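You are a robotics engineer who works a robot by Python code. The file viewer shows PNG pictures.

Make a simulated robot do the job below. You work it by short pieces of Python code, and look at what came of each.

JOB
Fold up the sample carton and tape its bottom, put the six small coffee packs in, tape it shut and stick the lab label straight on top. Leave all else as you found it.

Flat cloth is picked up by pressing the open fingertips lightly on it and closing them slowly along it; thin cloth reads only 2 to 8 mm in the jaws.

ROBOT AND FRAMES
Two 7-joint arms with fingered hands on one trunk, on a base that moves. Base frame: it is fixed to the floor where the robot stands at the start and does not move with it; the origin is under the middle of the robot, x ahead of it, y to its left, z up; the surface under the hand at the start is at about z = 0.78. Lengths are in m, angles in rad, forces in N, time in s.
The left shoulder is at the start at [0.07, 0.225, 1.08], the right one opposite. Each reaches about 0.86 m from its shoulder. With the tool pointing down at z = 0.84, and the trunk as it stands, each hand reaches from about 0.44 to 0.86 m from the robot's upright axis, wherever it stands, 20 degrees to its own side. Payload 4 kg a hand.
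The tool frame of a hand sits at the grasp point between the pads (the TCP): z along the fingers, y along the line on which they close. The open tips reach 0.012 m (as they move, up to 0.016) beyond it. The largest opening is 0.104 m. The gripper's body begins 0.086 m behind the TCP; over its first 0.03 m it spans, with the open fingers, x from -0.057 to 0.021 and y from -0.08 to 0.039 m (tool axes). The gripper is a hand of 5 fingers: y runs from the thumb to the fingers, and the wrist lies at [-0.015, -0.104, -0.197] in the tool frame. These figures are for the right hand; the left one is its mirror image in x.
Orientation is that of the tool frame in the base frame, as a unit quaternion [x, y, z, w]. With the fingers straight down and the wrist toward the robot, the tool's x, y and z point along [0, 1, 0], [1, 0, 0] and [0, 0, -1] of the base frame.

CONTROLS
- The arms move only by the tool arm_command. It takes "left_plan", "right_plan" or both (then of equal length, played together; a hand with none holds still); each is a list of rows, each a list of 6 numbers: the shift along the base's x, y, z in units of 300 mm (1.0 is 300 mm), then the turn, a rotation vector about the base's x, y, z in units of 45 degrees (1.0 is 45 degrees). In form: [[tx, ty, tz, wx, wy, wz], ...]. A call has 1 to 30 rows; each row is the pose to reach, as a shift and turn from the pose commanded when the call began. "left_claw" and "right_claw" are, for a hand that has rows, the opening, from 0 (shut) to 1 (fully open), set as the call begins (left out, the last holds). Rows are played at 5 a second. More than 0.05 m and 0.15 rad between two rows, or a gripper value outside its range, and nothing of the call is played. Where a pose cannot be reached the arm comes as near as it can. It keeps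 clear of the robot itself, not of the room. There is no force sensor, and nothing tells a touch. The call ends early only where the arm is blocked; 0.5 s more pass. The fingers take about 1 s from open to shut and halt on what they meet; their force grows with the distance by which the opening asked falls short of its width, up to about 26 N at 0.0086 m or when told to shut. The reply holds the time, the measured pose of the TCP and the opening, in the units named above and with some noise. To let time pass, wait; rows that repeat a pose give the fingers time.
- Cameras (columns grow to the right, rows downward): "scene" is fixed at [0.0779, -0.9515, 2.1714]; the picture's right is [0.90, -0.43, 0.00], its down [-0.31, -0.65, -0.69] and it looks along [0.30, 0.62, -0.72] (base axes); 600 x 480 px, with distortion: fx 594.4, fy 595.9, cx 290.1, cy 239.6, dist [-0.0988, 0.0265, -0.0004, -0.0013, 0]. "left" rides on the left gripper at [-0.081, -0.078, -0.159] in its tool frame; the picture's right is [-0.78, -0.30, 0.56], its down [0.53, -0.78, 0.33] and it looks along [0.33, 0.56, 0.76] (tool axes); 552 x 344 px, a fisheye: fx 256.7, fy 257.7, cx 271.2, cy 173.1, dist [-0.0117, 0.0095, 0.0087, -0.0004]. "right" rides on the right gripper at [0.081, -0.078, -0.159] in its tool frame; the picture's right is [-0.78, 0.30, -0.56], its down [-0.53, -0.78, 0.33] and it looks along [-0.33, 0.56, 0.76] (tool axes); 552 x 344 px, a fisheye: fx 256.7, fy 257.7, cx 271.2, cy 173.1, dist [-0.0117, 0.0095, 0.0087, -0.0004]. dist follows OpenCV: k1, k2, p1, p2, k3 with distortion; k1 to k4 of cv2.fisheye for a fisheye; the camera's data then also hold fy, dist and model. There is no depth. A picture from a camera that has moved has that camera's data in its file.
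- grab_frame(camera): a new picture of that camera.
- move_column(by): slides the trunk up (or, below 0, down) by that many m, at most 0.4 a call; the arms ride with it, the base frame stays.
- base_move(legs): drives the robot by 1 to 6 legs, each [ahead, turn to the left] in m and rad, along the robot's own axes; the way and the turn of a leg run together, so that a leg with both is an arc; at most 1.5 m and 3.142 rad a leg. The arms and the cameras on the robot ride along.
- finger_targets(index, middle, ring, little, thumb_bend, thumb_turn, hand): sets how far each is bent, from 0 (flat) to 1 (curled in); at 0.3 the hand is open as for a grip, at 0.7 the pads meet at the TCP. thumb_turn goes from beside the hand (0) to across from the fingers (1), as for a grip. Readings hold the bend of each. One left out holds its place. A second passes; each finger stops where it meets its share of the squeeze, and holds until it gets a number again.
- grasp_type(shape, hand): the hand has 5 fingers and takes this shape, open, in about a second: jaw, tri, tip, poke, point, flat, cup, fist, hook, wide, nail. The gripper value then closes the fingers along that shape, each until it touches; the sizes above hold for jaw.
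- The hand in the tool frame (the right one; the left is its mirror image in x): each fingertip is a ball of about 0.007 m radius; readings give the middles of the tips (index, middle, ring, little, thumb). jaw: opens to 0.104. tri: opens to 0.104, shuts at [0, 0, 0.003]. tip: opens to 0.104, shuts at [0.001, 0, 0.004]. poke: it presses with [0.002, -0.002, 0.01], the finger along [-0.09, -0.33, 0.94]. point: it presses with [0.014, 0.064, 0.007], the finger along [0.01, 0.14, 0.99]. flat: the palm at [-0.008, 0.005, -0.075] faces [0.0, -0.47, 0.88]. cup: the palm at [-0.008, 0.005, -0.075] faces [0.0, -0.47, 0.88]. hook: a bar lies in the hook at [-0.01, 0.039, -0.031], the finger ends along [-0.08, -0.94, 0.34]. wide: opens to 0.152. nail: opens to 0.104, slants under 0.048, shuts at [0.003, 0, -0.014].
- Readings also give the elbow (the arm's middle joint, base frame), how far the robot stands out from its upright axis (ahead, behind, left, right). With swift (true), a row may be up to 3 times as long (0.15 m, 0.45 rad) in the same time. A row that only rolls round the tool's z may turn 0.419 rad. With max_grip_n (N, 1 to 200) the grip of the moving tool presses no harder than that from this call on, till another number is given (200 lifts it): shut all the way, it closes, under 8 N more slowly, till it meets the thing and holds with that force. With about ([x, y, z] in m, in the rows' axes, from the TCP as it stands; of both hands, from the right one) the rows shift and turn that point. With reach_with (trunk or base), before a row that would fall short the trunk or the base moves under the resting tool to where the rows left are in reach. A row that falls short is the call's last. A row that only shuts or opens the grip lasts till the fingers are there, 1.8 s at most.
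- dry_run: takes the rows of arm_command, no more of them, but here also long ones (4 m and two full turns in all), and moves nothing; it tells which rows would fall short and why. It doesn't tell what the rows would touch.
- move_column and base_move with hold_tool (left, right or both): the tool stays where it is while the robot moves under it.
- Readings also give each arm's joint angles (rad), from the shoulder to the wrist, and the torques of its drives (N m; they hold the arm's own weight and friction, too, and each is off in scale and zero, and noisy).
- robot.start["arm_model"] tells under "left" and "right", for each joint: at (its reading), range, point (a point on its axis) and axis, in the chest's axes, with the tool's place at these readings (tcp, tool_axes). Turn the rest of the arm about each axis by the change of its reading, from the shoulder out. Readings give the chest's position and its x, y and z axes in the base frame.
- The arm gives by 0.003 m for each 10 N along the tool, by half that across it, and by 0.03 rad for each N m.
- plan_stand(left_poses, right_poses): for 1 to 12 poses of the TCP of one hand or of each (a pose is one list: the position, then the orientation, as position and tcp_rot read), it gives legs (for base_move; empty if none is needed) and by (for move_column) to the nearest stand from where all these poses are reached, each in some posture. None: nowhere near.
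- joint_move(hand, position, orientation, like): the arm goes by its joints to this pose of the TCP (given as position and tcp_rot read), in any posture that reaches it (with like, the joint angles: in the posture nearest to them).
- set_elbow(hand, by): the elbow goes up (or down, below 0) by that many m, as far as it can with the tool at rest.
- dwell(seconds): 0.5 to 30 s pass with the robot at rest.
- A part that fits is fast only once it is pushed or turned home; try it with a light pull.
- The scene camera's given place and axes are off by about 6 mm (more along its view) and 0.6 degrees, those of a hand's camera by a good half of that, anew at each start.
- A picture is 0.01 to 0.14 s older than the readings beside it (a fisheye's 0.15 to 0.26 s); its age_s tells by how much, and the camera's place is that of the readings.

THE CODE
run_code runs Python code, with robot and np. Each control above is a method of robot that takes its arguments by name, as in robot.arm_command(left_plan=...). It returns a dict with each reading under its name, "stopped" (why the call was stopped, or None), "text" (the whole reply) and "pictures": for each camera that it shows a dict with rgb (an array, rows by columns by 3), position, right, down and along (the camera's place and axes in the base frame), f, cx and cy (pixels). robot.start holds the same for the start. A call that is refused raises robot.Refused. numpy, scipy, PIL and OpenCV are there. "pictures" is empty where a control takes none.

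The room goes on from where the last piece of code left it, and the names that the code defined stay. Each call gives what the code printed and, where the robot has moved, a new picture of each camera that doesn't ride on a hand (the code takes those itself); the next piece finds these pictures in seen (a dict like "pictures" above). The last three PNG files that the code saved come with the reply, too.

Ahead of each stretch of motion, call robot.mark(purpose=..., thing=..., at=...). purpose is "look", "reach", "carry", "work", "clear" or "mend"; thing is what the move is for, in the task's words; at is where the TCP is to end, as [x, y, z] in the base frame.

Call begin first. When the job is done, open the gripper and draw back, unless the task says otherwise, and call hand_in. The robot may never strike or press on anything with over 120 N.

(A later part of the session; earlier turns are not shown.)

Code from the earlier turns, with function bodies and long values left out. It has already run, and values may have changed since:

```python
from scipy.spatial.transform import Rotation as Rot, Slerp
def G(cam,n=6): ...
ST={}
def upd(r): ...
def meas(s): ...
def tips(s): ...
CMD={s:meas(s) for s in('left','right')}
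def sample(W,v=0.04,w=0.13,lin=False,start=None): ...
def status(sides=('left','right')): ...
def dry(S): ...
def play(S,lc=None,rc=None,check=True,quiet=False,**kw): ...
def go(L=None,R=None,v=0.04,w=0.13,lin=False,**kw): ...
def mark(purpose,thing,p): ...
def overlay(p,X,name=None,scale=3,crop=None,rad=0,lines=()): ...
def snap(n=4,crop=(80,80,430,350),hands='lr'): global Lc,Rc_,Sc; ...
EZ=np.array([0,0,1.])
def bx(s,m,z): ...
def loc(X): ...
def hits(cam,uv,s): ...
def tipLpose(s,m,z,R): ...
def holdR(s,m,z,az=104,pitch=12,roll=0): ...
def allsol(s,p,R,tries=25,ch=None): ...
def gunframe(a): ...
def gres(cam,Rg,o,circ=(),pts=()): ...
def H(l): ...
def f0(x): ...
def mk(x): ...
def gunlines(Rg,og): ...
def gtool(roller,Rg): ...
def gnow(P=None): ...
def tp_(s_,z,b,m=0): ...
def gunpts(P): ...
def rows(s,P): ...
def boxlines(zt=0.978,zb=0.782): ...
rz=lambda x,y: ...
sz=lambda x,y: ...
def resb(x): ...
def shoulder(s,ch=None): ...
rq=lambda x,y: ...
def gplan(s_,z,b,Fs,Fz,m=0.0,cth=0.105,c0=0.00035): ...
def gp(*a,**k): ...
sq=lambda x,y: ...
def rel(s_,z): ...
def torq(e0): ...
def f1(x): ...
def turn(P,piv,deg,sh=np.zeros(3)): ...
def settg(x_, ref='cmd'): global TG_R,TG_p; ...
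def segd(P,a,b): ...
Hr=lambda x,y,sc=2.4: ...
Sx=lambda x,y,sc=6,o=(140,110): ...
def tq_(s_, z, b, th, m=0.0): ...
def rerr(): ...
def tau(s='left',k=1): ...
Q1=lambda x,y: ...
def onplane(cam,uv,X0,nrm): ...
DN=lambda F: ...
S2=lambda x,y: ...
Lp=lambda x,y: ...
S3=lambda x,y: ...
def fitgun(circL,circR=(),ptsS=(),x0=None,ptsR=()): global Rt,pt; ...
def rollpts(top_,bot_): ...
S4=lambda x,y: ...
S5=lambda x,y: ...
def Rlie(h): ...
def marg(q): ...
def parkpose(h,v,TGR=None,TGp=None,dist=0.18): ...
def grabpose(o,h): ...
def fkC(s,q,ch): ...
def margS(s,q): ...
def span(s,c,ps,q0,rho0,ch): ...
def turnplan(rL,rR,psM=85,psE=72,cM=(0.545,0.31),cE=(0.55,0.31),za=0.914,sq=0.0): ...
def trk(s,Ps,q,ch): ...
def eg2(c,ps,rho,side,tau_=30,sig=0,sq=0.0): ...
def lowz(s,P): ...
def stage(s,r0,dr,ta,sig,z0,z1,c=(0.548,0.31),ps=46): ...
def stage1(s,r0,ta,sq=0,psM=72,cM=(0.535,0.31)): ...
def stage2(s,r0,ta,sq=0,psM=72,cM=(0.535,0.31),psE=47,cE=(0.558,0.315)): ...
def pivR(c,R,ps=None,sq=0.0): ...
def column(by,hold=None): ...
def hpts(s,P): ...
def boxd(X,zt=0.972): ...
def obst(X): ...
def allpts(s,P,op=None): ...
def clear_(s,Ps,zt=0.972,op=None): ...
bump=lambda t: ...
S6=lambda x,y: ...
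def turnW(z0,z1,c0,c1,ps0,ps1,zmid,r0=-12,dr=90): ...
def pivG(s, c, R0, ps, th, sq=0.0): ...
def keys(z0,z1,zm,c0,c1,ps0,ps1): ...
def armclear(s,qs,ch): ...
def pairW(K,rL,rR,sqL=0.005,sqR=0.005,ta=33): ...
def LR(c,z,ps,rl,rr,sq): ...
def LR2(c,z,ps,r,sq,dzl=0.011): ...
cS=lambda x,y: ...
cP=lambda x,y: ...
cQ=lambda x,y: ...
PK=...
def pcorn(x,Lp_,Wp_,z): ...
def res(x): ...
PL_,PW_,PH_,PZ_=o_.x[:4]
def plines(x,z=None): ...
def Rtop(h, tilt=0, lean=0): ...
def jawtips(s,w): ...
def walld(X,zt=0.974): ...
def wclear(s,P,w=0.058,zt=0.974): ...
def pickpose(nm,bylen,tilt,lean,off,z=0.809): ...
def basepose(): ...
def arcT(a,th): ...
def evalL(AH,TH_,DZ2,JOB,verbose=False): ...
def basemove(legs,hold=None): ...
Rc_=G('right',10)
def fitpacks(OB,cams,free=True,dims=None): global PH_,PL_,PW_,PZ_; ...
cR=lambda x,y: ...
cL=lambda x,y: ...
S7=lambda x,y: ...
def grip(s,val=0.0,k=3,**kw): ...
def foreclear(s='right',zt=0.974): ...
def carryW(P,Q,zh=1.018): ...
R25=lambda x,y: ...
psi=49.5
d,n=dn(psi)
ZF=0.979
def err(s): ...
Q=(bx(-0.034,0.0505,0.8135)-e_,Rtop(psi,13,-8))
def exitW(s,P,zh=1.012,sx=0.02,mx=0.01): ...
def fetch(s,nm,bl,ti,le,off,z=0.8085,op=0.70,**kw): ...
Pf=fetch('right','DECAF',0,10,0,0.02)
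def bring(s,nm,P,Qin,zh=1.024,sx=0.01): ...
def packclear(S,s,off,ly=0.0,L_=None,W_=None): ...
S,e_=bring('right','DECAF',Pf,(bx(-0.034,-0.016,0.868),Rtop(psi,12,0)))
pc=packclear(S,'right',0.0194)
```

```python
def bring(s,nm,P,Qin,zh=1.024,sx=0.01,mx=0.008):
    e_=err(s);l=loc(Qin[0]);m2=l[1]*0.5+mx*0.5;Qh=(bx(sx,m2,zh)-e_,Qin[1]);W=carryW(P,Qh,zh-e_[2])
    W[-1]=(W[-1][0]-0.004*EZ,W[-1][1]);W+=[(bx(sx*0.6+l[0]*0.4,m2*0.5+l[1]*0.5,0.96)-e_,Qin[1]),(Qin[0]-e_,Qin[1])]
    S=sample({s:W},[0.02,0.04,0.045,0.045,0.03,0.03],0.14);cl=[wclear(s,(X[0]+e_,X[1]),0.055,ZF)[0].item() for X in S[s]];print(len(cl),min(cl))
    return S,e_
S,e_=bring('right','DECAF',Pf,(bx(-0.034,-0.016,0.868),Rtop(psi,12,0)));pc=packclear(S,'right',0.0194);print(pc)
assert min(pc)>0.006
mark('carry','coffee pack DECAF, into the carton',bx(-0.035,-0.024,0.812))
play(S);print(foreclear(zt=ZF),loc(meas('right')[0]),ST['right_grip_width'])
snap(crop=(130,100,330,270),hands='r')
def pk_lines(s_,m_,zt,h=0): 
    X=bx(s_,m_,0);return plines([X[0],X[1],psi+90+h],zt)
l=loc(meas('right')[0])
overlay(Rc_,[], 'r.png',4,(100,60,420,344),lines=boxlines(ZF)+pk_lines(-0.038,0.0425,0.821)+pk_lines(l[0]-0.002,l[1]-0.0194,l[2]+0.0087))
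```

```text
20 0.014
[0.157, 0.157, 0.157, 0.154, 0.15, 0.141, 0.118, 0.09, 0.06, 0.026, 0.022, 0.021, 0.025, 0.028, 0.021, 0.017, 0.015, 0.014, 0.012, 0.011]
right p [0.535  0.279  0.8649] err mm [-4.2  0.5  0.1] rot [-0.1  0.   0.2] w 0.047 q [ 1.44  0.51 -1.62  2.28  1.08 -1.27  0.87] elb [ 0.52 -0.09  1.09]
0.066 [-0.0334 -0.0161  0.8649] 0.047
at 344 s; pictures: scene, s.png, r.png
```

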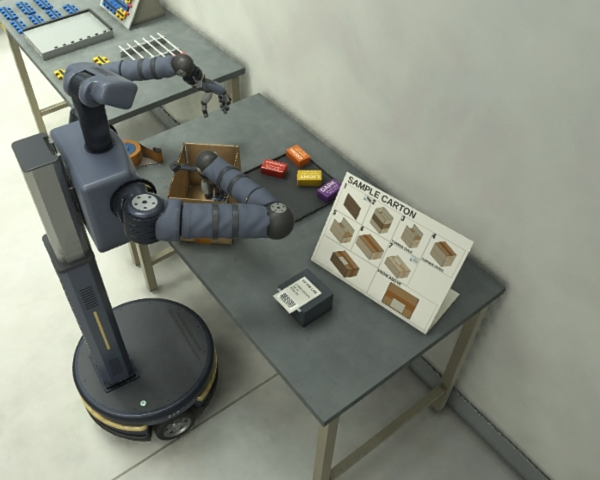

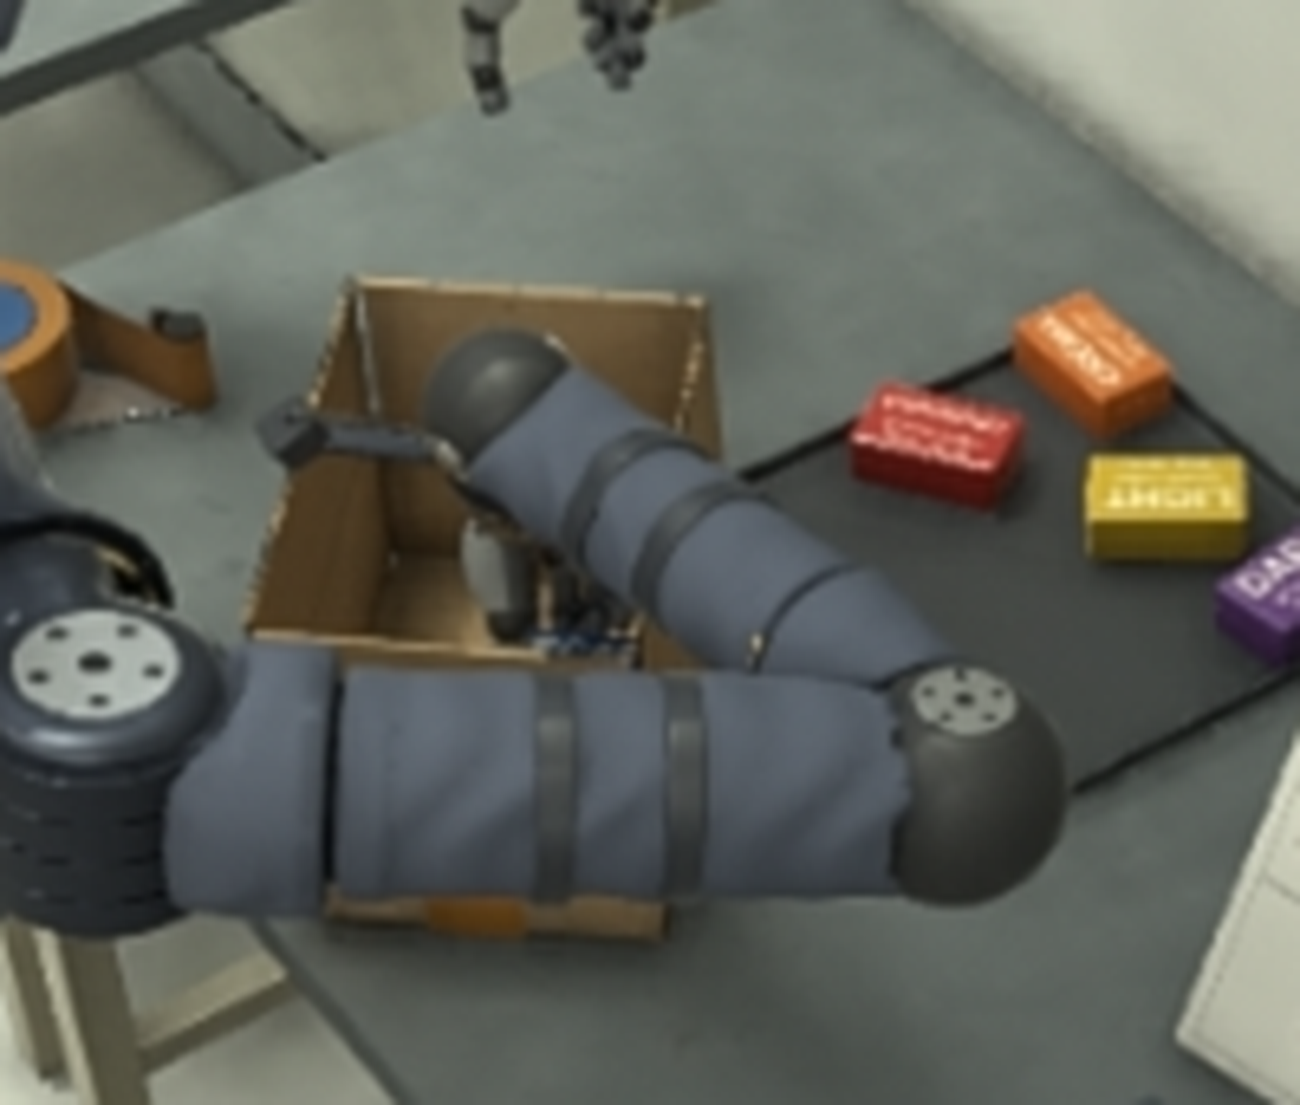

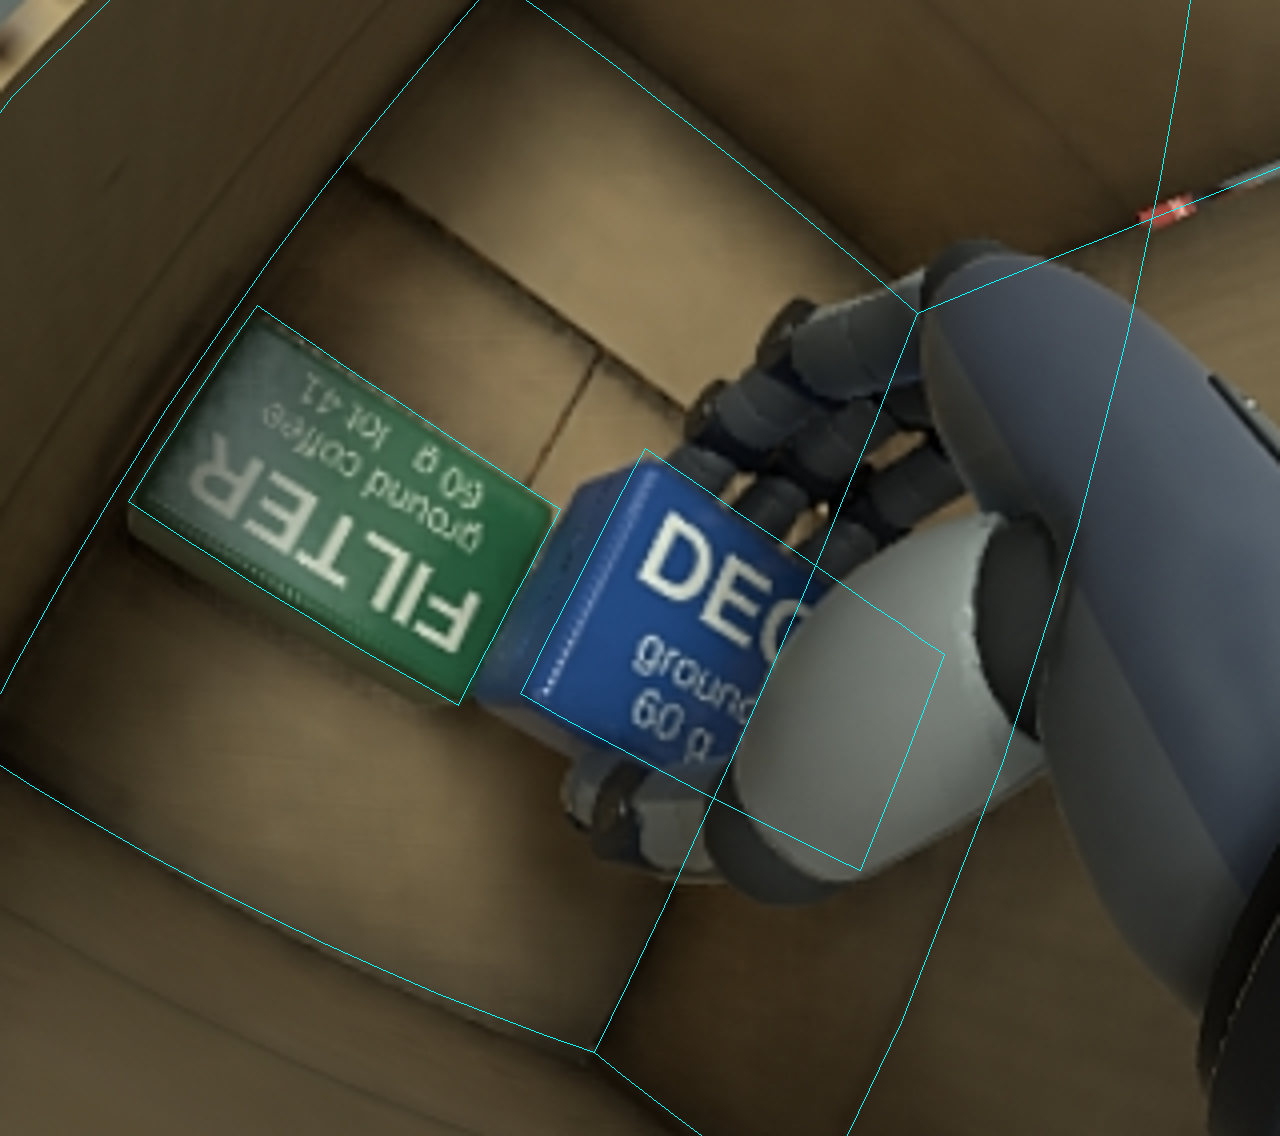

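```python
def place(s,s_,m_,z,R,op=0.58):
    e_=err(s);Q=(bx(s_,m_,z)-e_,R);z0=CMD[s][0][2]
    go(**{s[0].upper():[(np.r_[Q[0][:2],max(z0-0.015,Q[0][2]+0.02)],R),(Q[0]+0.010*EZ,R),Q]},v=[0.008,0.012,0.006],quiet=True)
    print('placed',loc(meas(s)[0]),'fore',foreclear(s,ZF),'err',(err(s)*1000).round(1))
    mark('clear','coffee pack',bx(0.02,0.01,1.01));grip(s,op,k=1)
place('right',-0.0355,-0.0245,0.8133,Rtop(psi,12,0))
Rc_=G('right',4);overlay(Rc_,[], 'r.png',3,(60,20,460,344),lines=boxlines(ZF)+pk_lines(-0.038,0.0425,0.821)+pk_lines(-0.038,-0.0445,0.821))
```

```text
placed [-0.0337 -0.0244  0.8155] fore 0.019 err [-3.1  1.9  2.3]
right w 0.0623 [0.46, 0.48, 0.47, 0.47, 0.46, 1.0] None
at 350 s; pictures: scene, r.png
```

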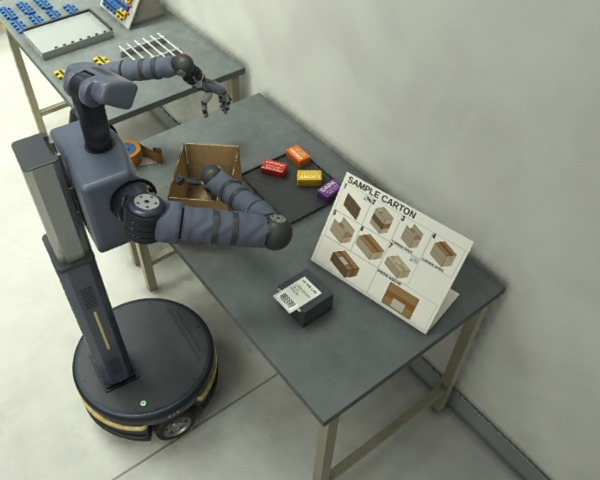

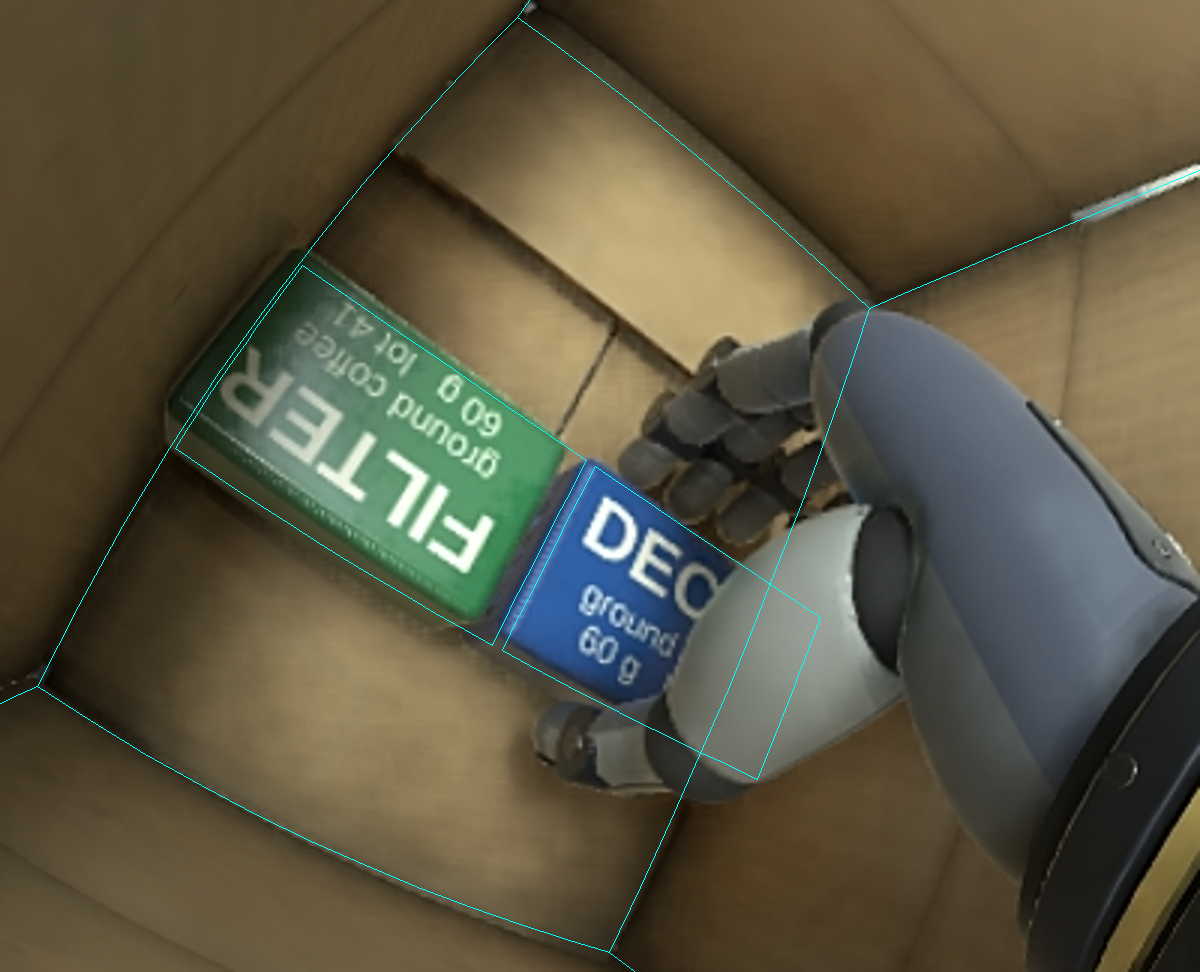

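```python
import inspect
print(PK)
status()
snap()
```

```text
{'DECAF': array([0.8026, 0.1592, 1.1229]), 'FILTER': array([  0.7863,   0.2466, -54.881 ]), 'ESPRESSO': array([  0.8403,   0.3591, -57.7687]), 'LIGHT': array([  0.9104,   0.245 , -36.504 ]), 'DARK': array([0.9251, 0.1514, 7.1192]), 'CREMA': array([ 0.953 ,  0.3654, 88.8315])}
left p [0.7513 0.5873 0.9504] err mm [-3.2 -3.4  1.9] rot [-0.5  0.7  1.1] w 0.0561 q [ 1.23  1.22 -1.08  1.96  1.18 -1.3   0.66] elb [0.44 0.82 1.09]
right p [0.5412 0.2735 0.8153] err mm [-3.   2.   2.1] rot [-0.1 -0.1 -0.1] w 0.0623 q [ 1.33  0.53 -1.69  2.24  0.94 -1.21  0.84] elb [ 0.51 -0.09  1.05]
at 352 s; pictures: l.png, r.png, s.png
```

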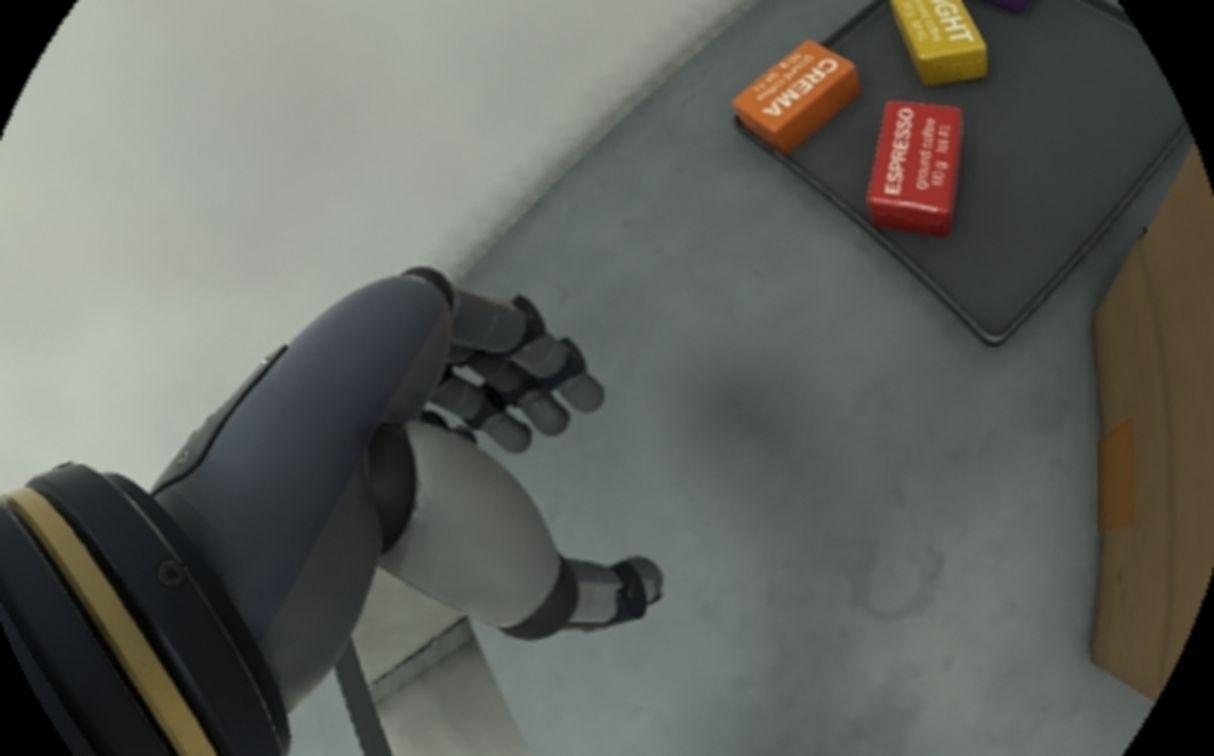

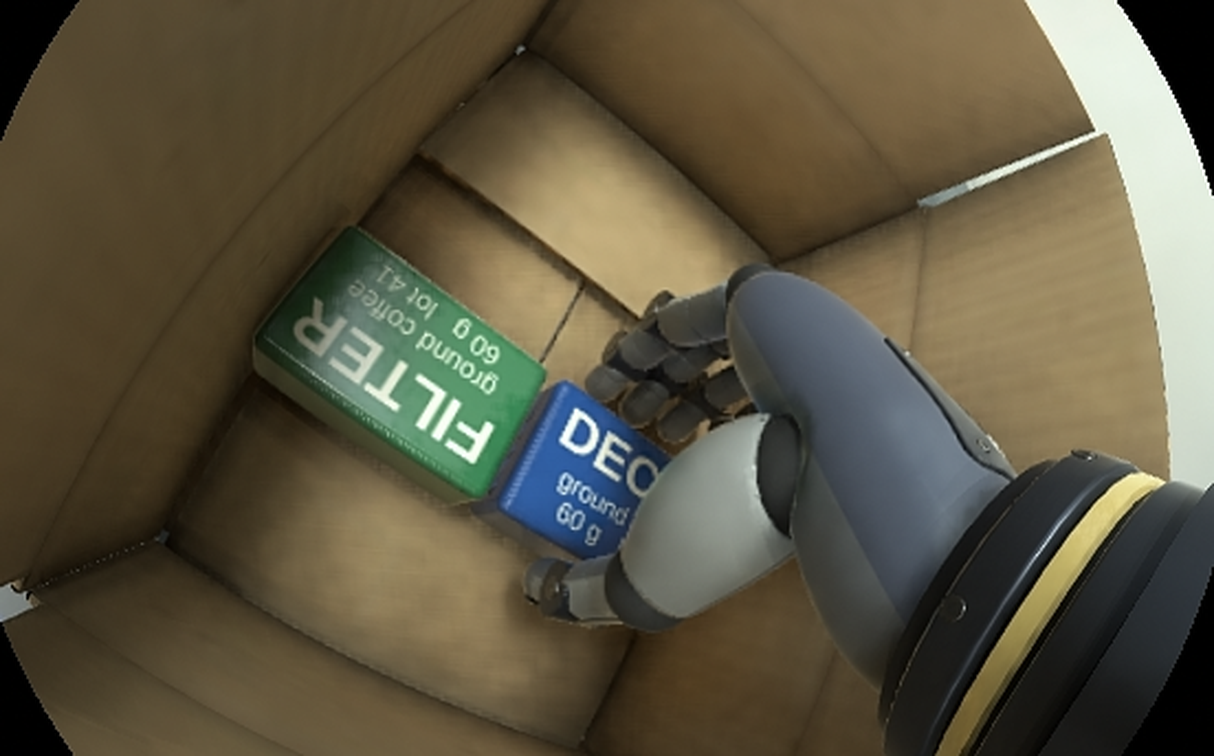

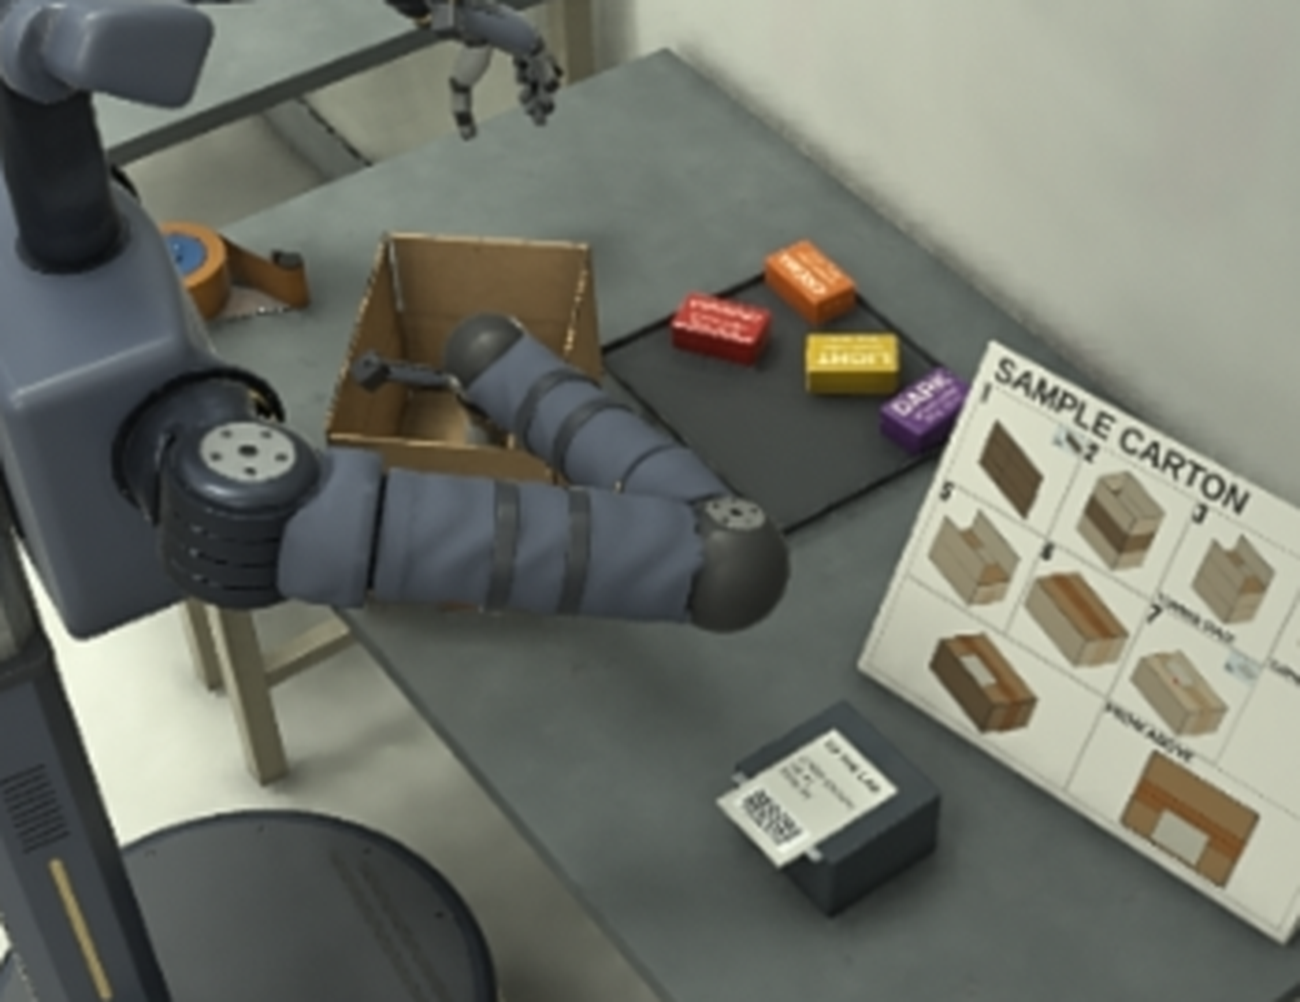

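```python
P,h=pickpose('ESPRESSO',0,10,-8,0.004,0.8085);print(P[0],h)
```

```text
[0.8381 0.3625 0.8085] 32.231276960028055
at 352 s; pictures: none, as the robot has not moved
```

```python
Pf=fetch('right','ESPRESSO',0,10,-8,0.004)
status(['right']);snap(hands='r')
overlay(Rc_,[], 'r.png',2.2,lines=plines(PK['ESPRESSO']))
print(tips('right').round(4))
```

```text
19 0.002 [0.002, 0.002, 0.003, 0.008, 0.016, 0.028, 0.043, 0.058, 0.052, 0.034, 0.016, 0.03, 0.036, 0.044, 0.061, 0.076, 0.083, 0.089, 0.083]
Traceback (most recent call last):
  File "code217", line 1, in <module>
    Pf=fetch('right','ESPRESSO',0,10,-8,0.004)
  File "code210", line 7, in fetch
    assert min(cl)>0.002
           ^^^^^^^^^^^^^
AssertionError
at 352 s; pictures: none, as the robot has not moved
```

```python
def fetch(s,nm,bl,ti,le,off,z=0.8085,op=0.70,**kw):
    P,h=pickpose(nm,bl,ti,le,off,z)
    S=sample({s:exitW(s,P,**kw)},[0.02,0.04,0.04,0.047,0.045,0.035],0.14);cl=[wclear(s,X,0.06,ZF)[0].item() for X in S[s]];print(len(cl),min(cl),cl)
    assert min(cl[3:])>0.002 and min(cl[:3])>=min(0.002,wclear(s,CMD[s],0.06,ZF)[0].item()-0.002)
    mark('reach','coffee pack '+nm,P[0]);play(S,quiet=True)
    e_=err(s);P=(P[0]-e_,P[1])
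    go(**{s[0].upper():[(P[0]+0.022*EZ,P[1]),P]},v=[0.016,0.01],**{s[0]+'c':op},quiet=True)
    return P
Pf=fetch('right','ESPRESSO',0,10,-8,0.004)
status(['right']);snap(hands='r')
overlay(Rc_,[], 'r.png',2.2,lines=plines(PK['ESPRESSO']))
print(tips('right').round(4))
```

```text
19 0.002 [0.002, 0.002, 0.003, 0.008, 0.016, 0.028, 0.043, 0.058, 0.052, 0.034, 0.016, 0.03, 0.036, 0.044, 0.061, 0.076, 0.083, 0.089, 0.083]
right p [0.8367 0.3606 0.8087] err mm [-4.3  0.9  0.6] rot [-0.1  0.2  0.1] w 0.075 q [ 1.31 -0.06 -1.44  0.78  1.33 -1.    0.2 ] elb [0.56 0.09 1.05]
[[0.868  0.3892 0.7981]
 [0.8769 0.3749 0.7954]
 [0.8868 0.3621 0.7979]
 [0.8994 0.3489 0.8076]
 [0.7991 0.3359 0.8137]]
at 358 s; pictures: scene, s.png, r.png
```

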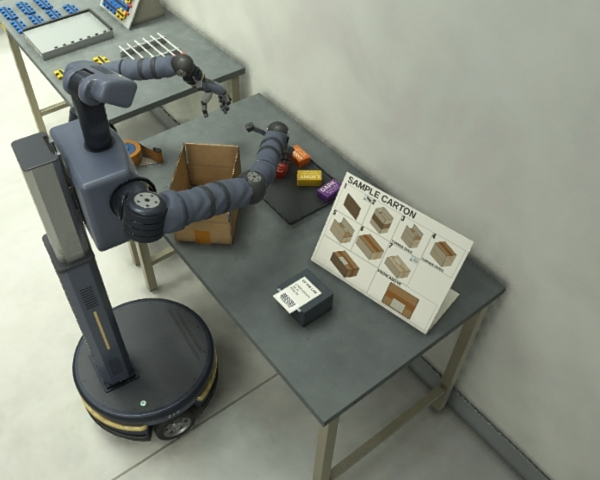

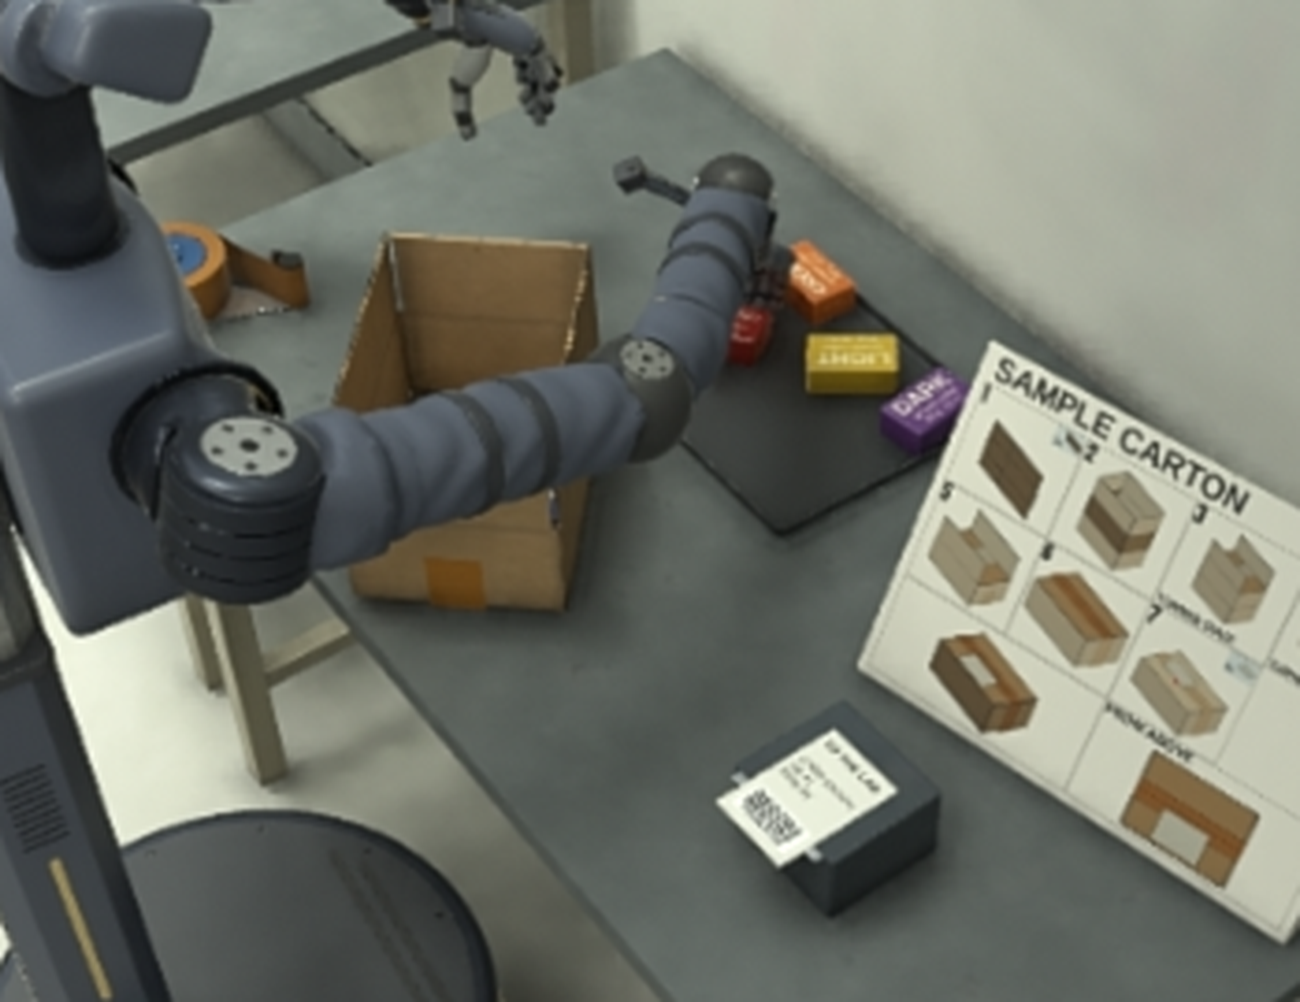

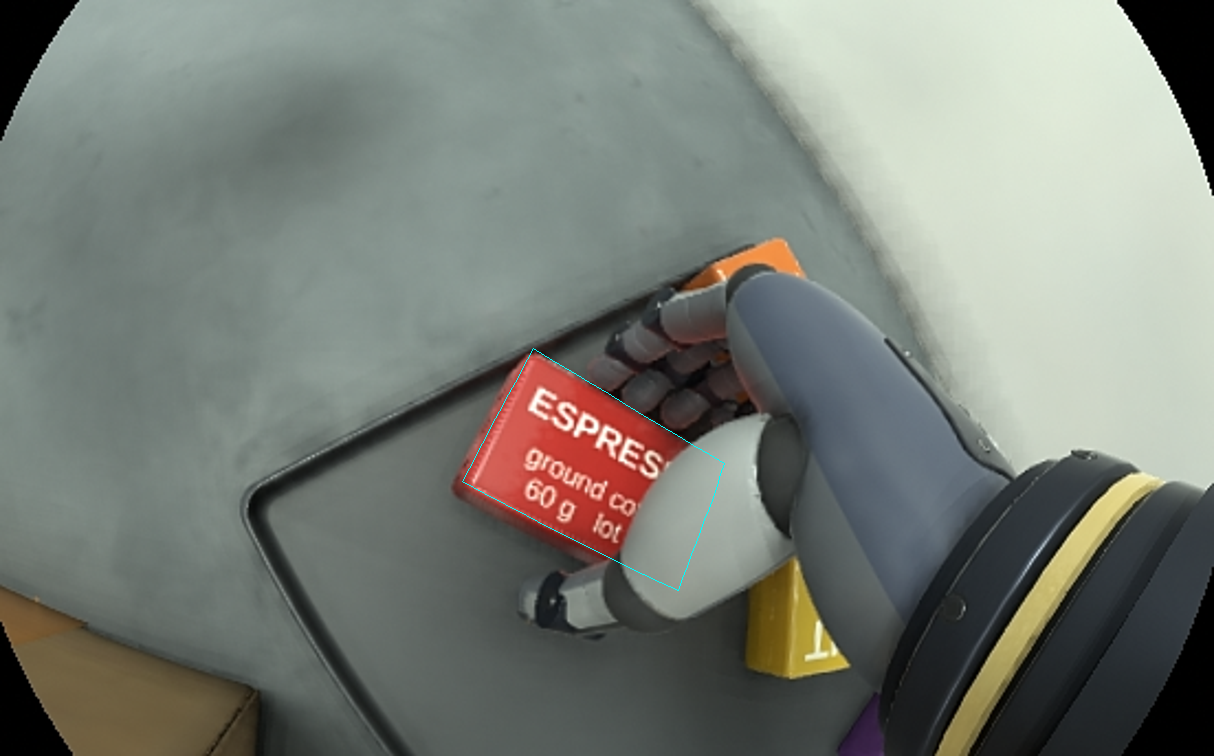

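```python
grip('right',0.0,k=1,max_grip_n=10)
S,e_=bring('right','ESPRESSO',Pf,(bx(0.041,0.045,0.868),Rtop(psi,10,-8)))
print(packclear(S,'right',0.004))
print(dry(S))
```

```text
right w 0.0519 [0.52, 0.52, 0.54, 0.59, 0.48, 1.0] None
21 0.015
[0.097, 0.097, 0.096, 0.093, 0.088, 0.079, 0.056, 0.031, 0.024, 0.024, 0.023, 0.03, 0.049, 0.033, 0.027, 0.019, 0.014, 0.011, 0.009, 0.007, 0.005]
every row is in reach
right fingertips at the last pose, as now bent (base frame): [[0.459, 0.504, 0.861], [0.474, 0.496, 0.858], [0.488, 0.488, 0.86], [0.502, 0.477, 0.871], [0.434, 0.443, 0.873]]
at 362 s; pictures: scene
```

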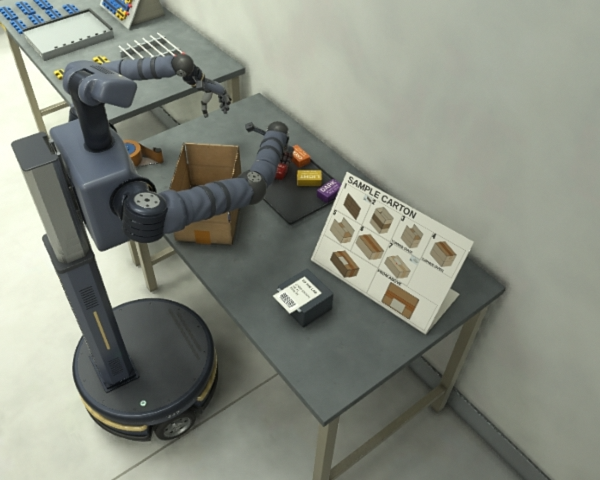

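```python
mark('carry','coffee pack ESPRESSO',bx(0.041,0.049,0.8135))
play(S)
print(loc(meas('right')[0]),foreclear('right',ZF))
snap(hands='r')
l=loc(meas('right')[0])
overlay(Rc_,[], 'r.png',2.2,lines=pk_lines(l[0]-0.003,l[1]-0.004,l[2]+0.0105)+pk_lines(-0.038,0.043,0.824)+pk_lines(-0.037,-0.0445,0.824)+[(bx(0.131,0.0885,0.79),bx(-0.131,0.0885,0.79)),(bx(0.129,0.0885,0.79),bx(0.129,-0.0885,0.79))]);
```

```text
right p [0.5396 0.3751 0.8696] err mm [-1.4  0.9  2.3] rot [ 0.   0.1 -0.1] w 0.046 q [ 1.35  0.27 -1.55  2.08  1.09 -1.23  0.92] elb [ 0.55 -0.02  1.06]
[0.0427 0.0427 0.8696] 0.054
at 367 s; pictures: scene, s.png, r.png
```

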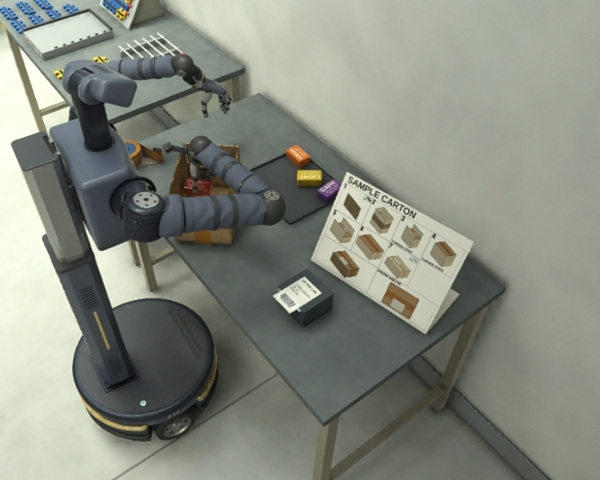

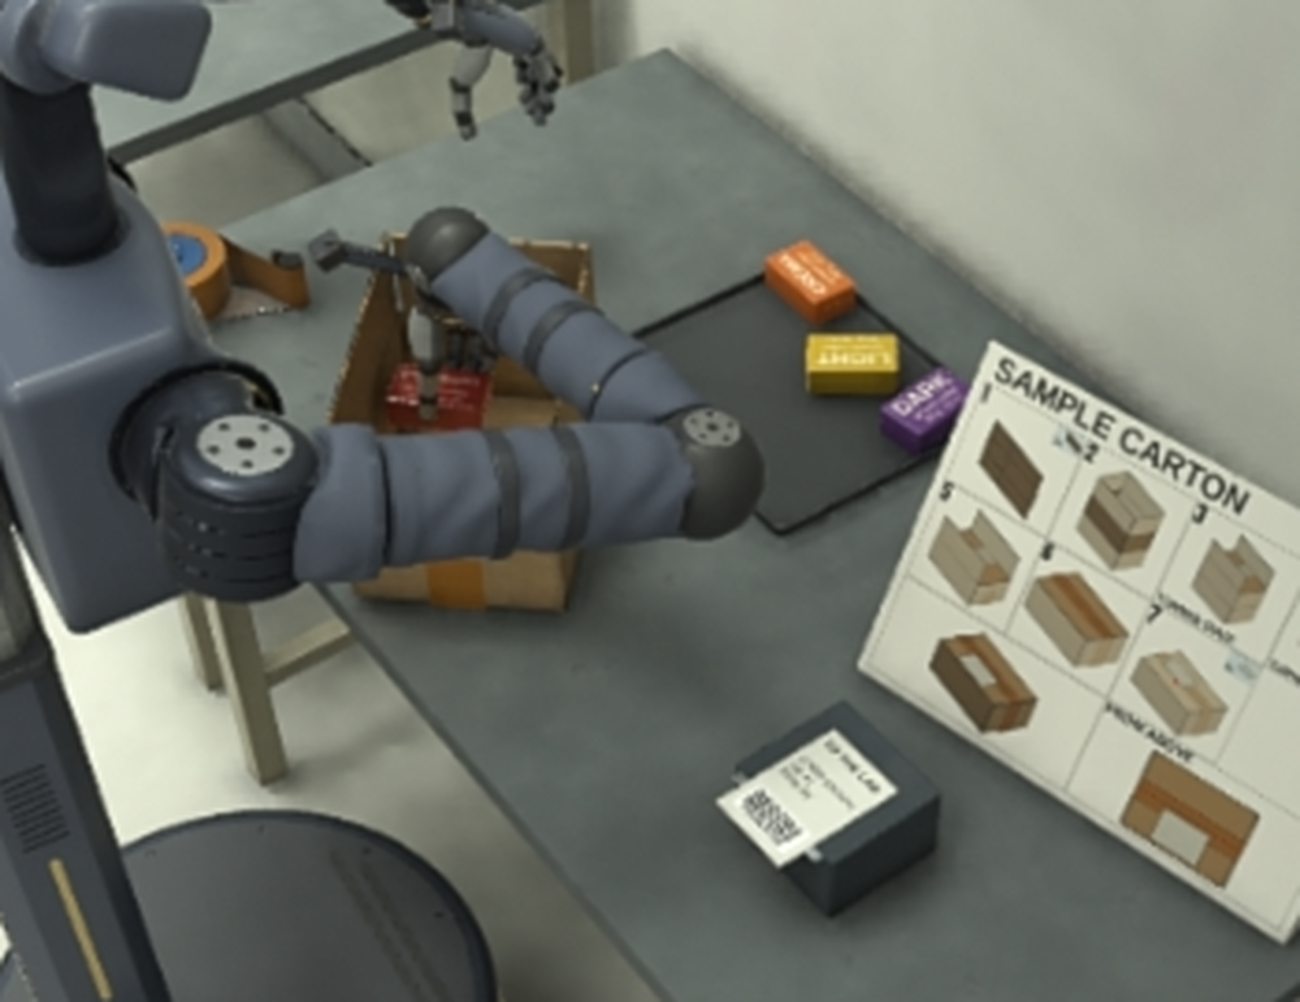

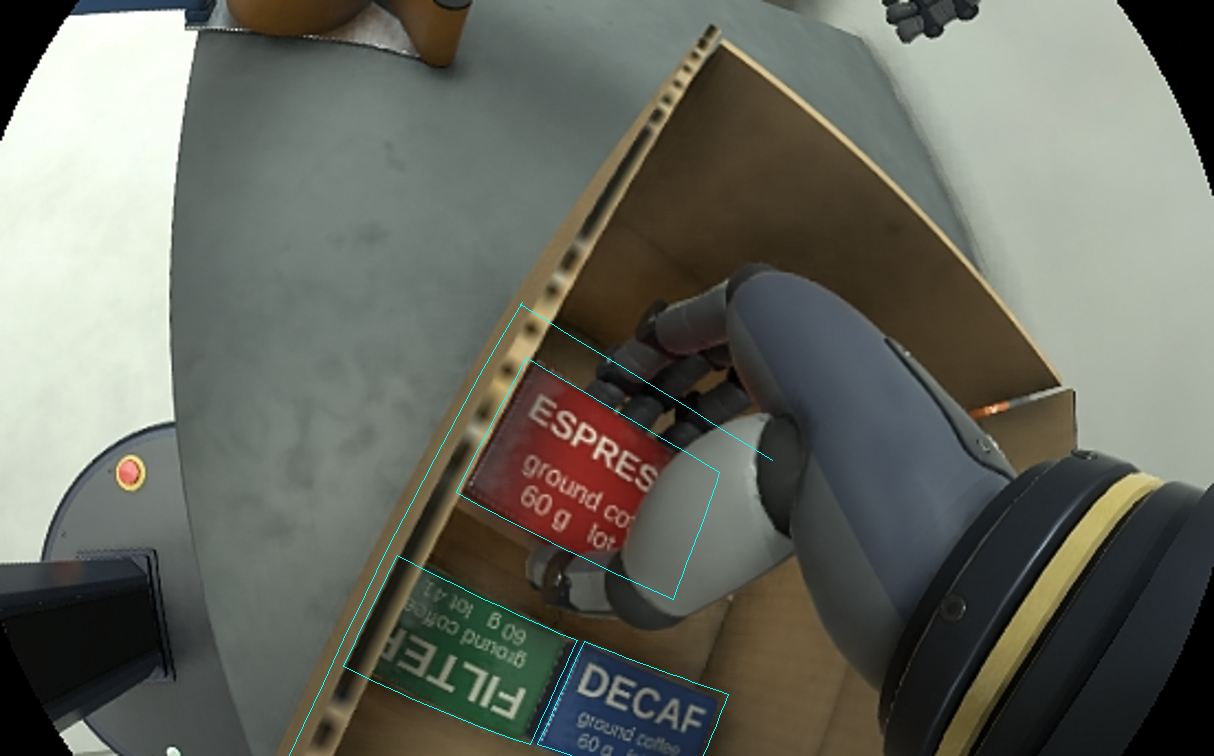

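```python
place('right',0.041,0.0475,0.8135,Rtop(psi,10,-8))
snap(hands='r')
overlay(Rc_,[], 'r.png',2.2,lines=pk_lines(0.038,0.0435,0.824)+pk_lines(-0.038,0.043,0.824)+pk_lines(-0.037,-0.0445,0.824));
P,h=pickpose('LIGHT',0,4,0,0.02,0.8085);print(P[0],h)
```

```text
placed [0.0407 0.0487 0.8142] fore 0.008 err [-2.6  1.4  3. ]
right w 0.0613 [0.46, 0.47, 0.47, 0.47, 0.47, 1.0] None
[0.8943 0.2569 0.8085] 53.49600130358225
at 373 s; pictures: scene, s.png, r.png
```

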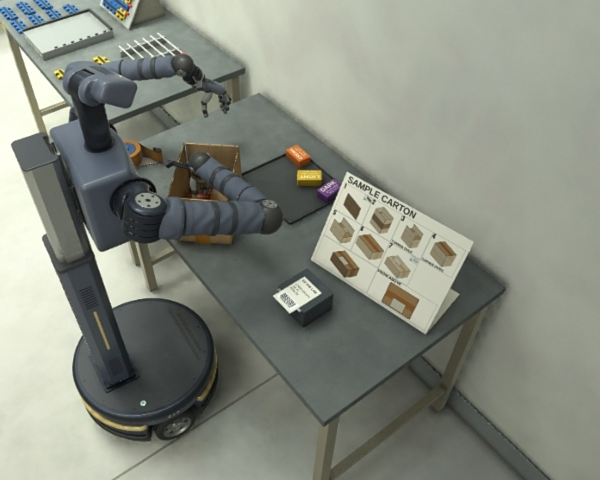

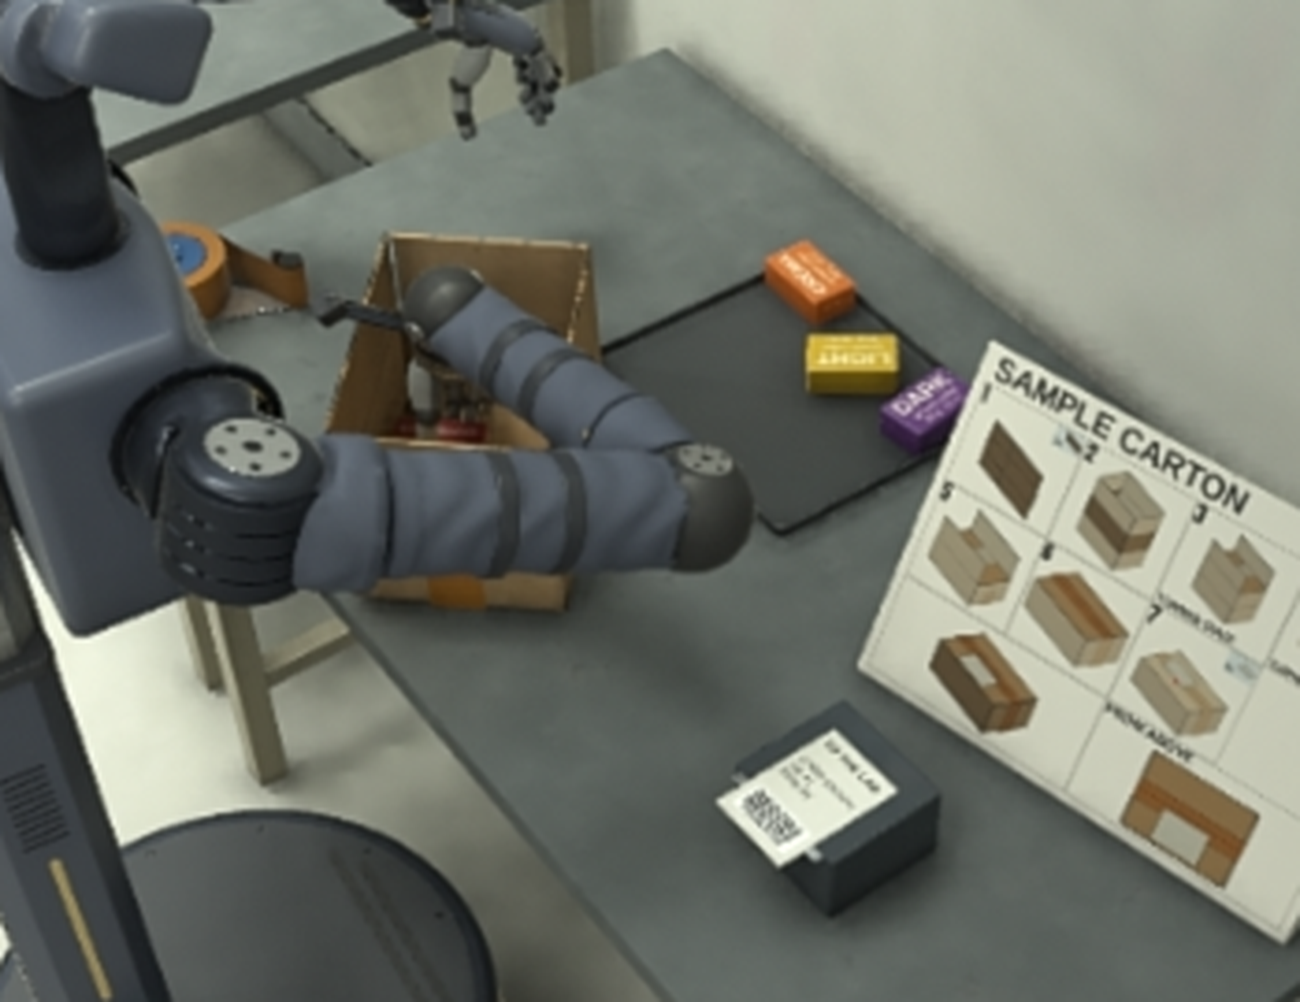

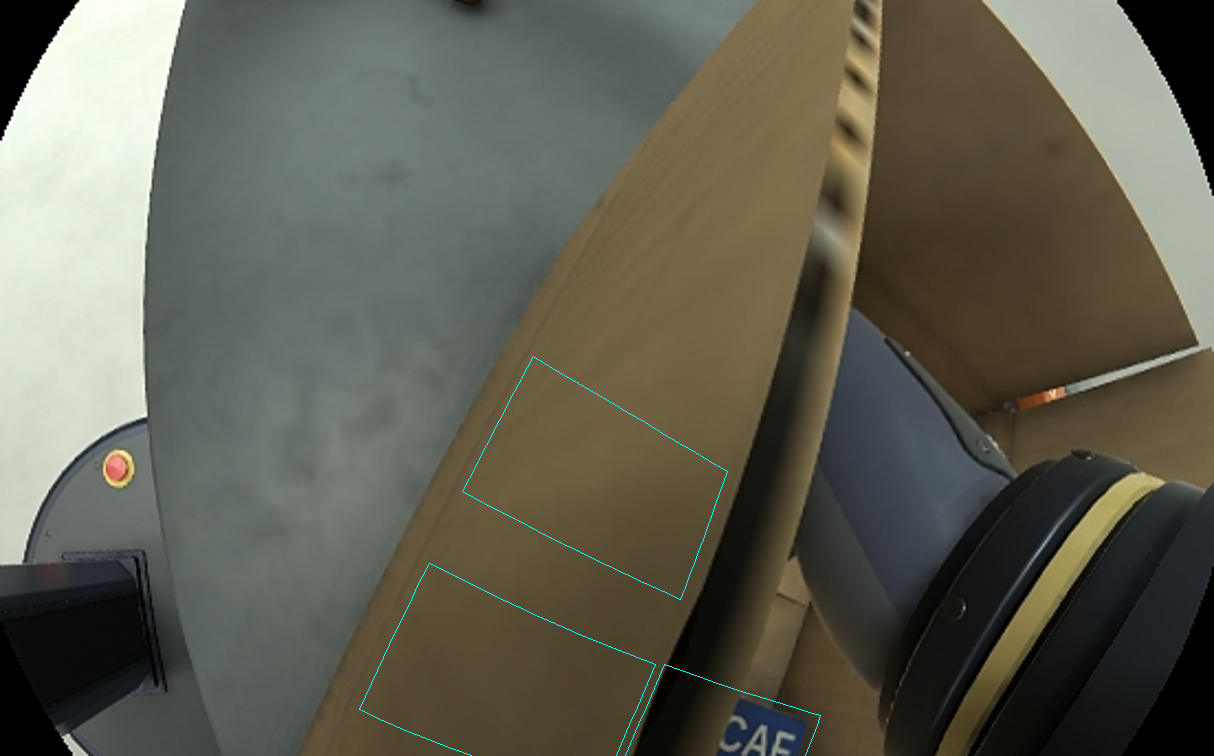

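```python
Pf=fetch('right','LIGHT',0,4,0,0.02)
status(['right']);snap(hands='r')
overlay(Rc_,[], 'r.png',2.2,lines=plines(PK['LIGHT']))
print(tips('right').round(4))
```

```text
20 0.014 [0.014, 0.015, 0.015, 0.019, 0.024, 0.034, 0.057, 0.054, 0.039, 0.022, 0.018, 0.033, 0.068, 0.102, 0.134, 0.164, 0.162, 0.15, 0.138, 0.127]
right p [0.8937 0.2574 0.8087] err mm [-3.1  1.3  1.2] rot [-0.2  0.1  0. ] w 0.072 q [ 1.3   0.02 -1.28  0.55  1.51 -1.   -0.62] elb [0.56 0.07 1.05]
[[0.9147 0.2955 0.8019]
 [0.9279 0.2868 0.8017]
 [0.9412 0.2767 0.805 ]
 [0.9541 0.2695 0.8189]
 [0.8671 0.2217 0.8088]]
at 379 s; pictures: scene, s.png, r.png
```

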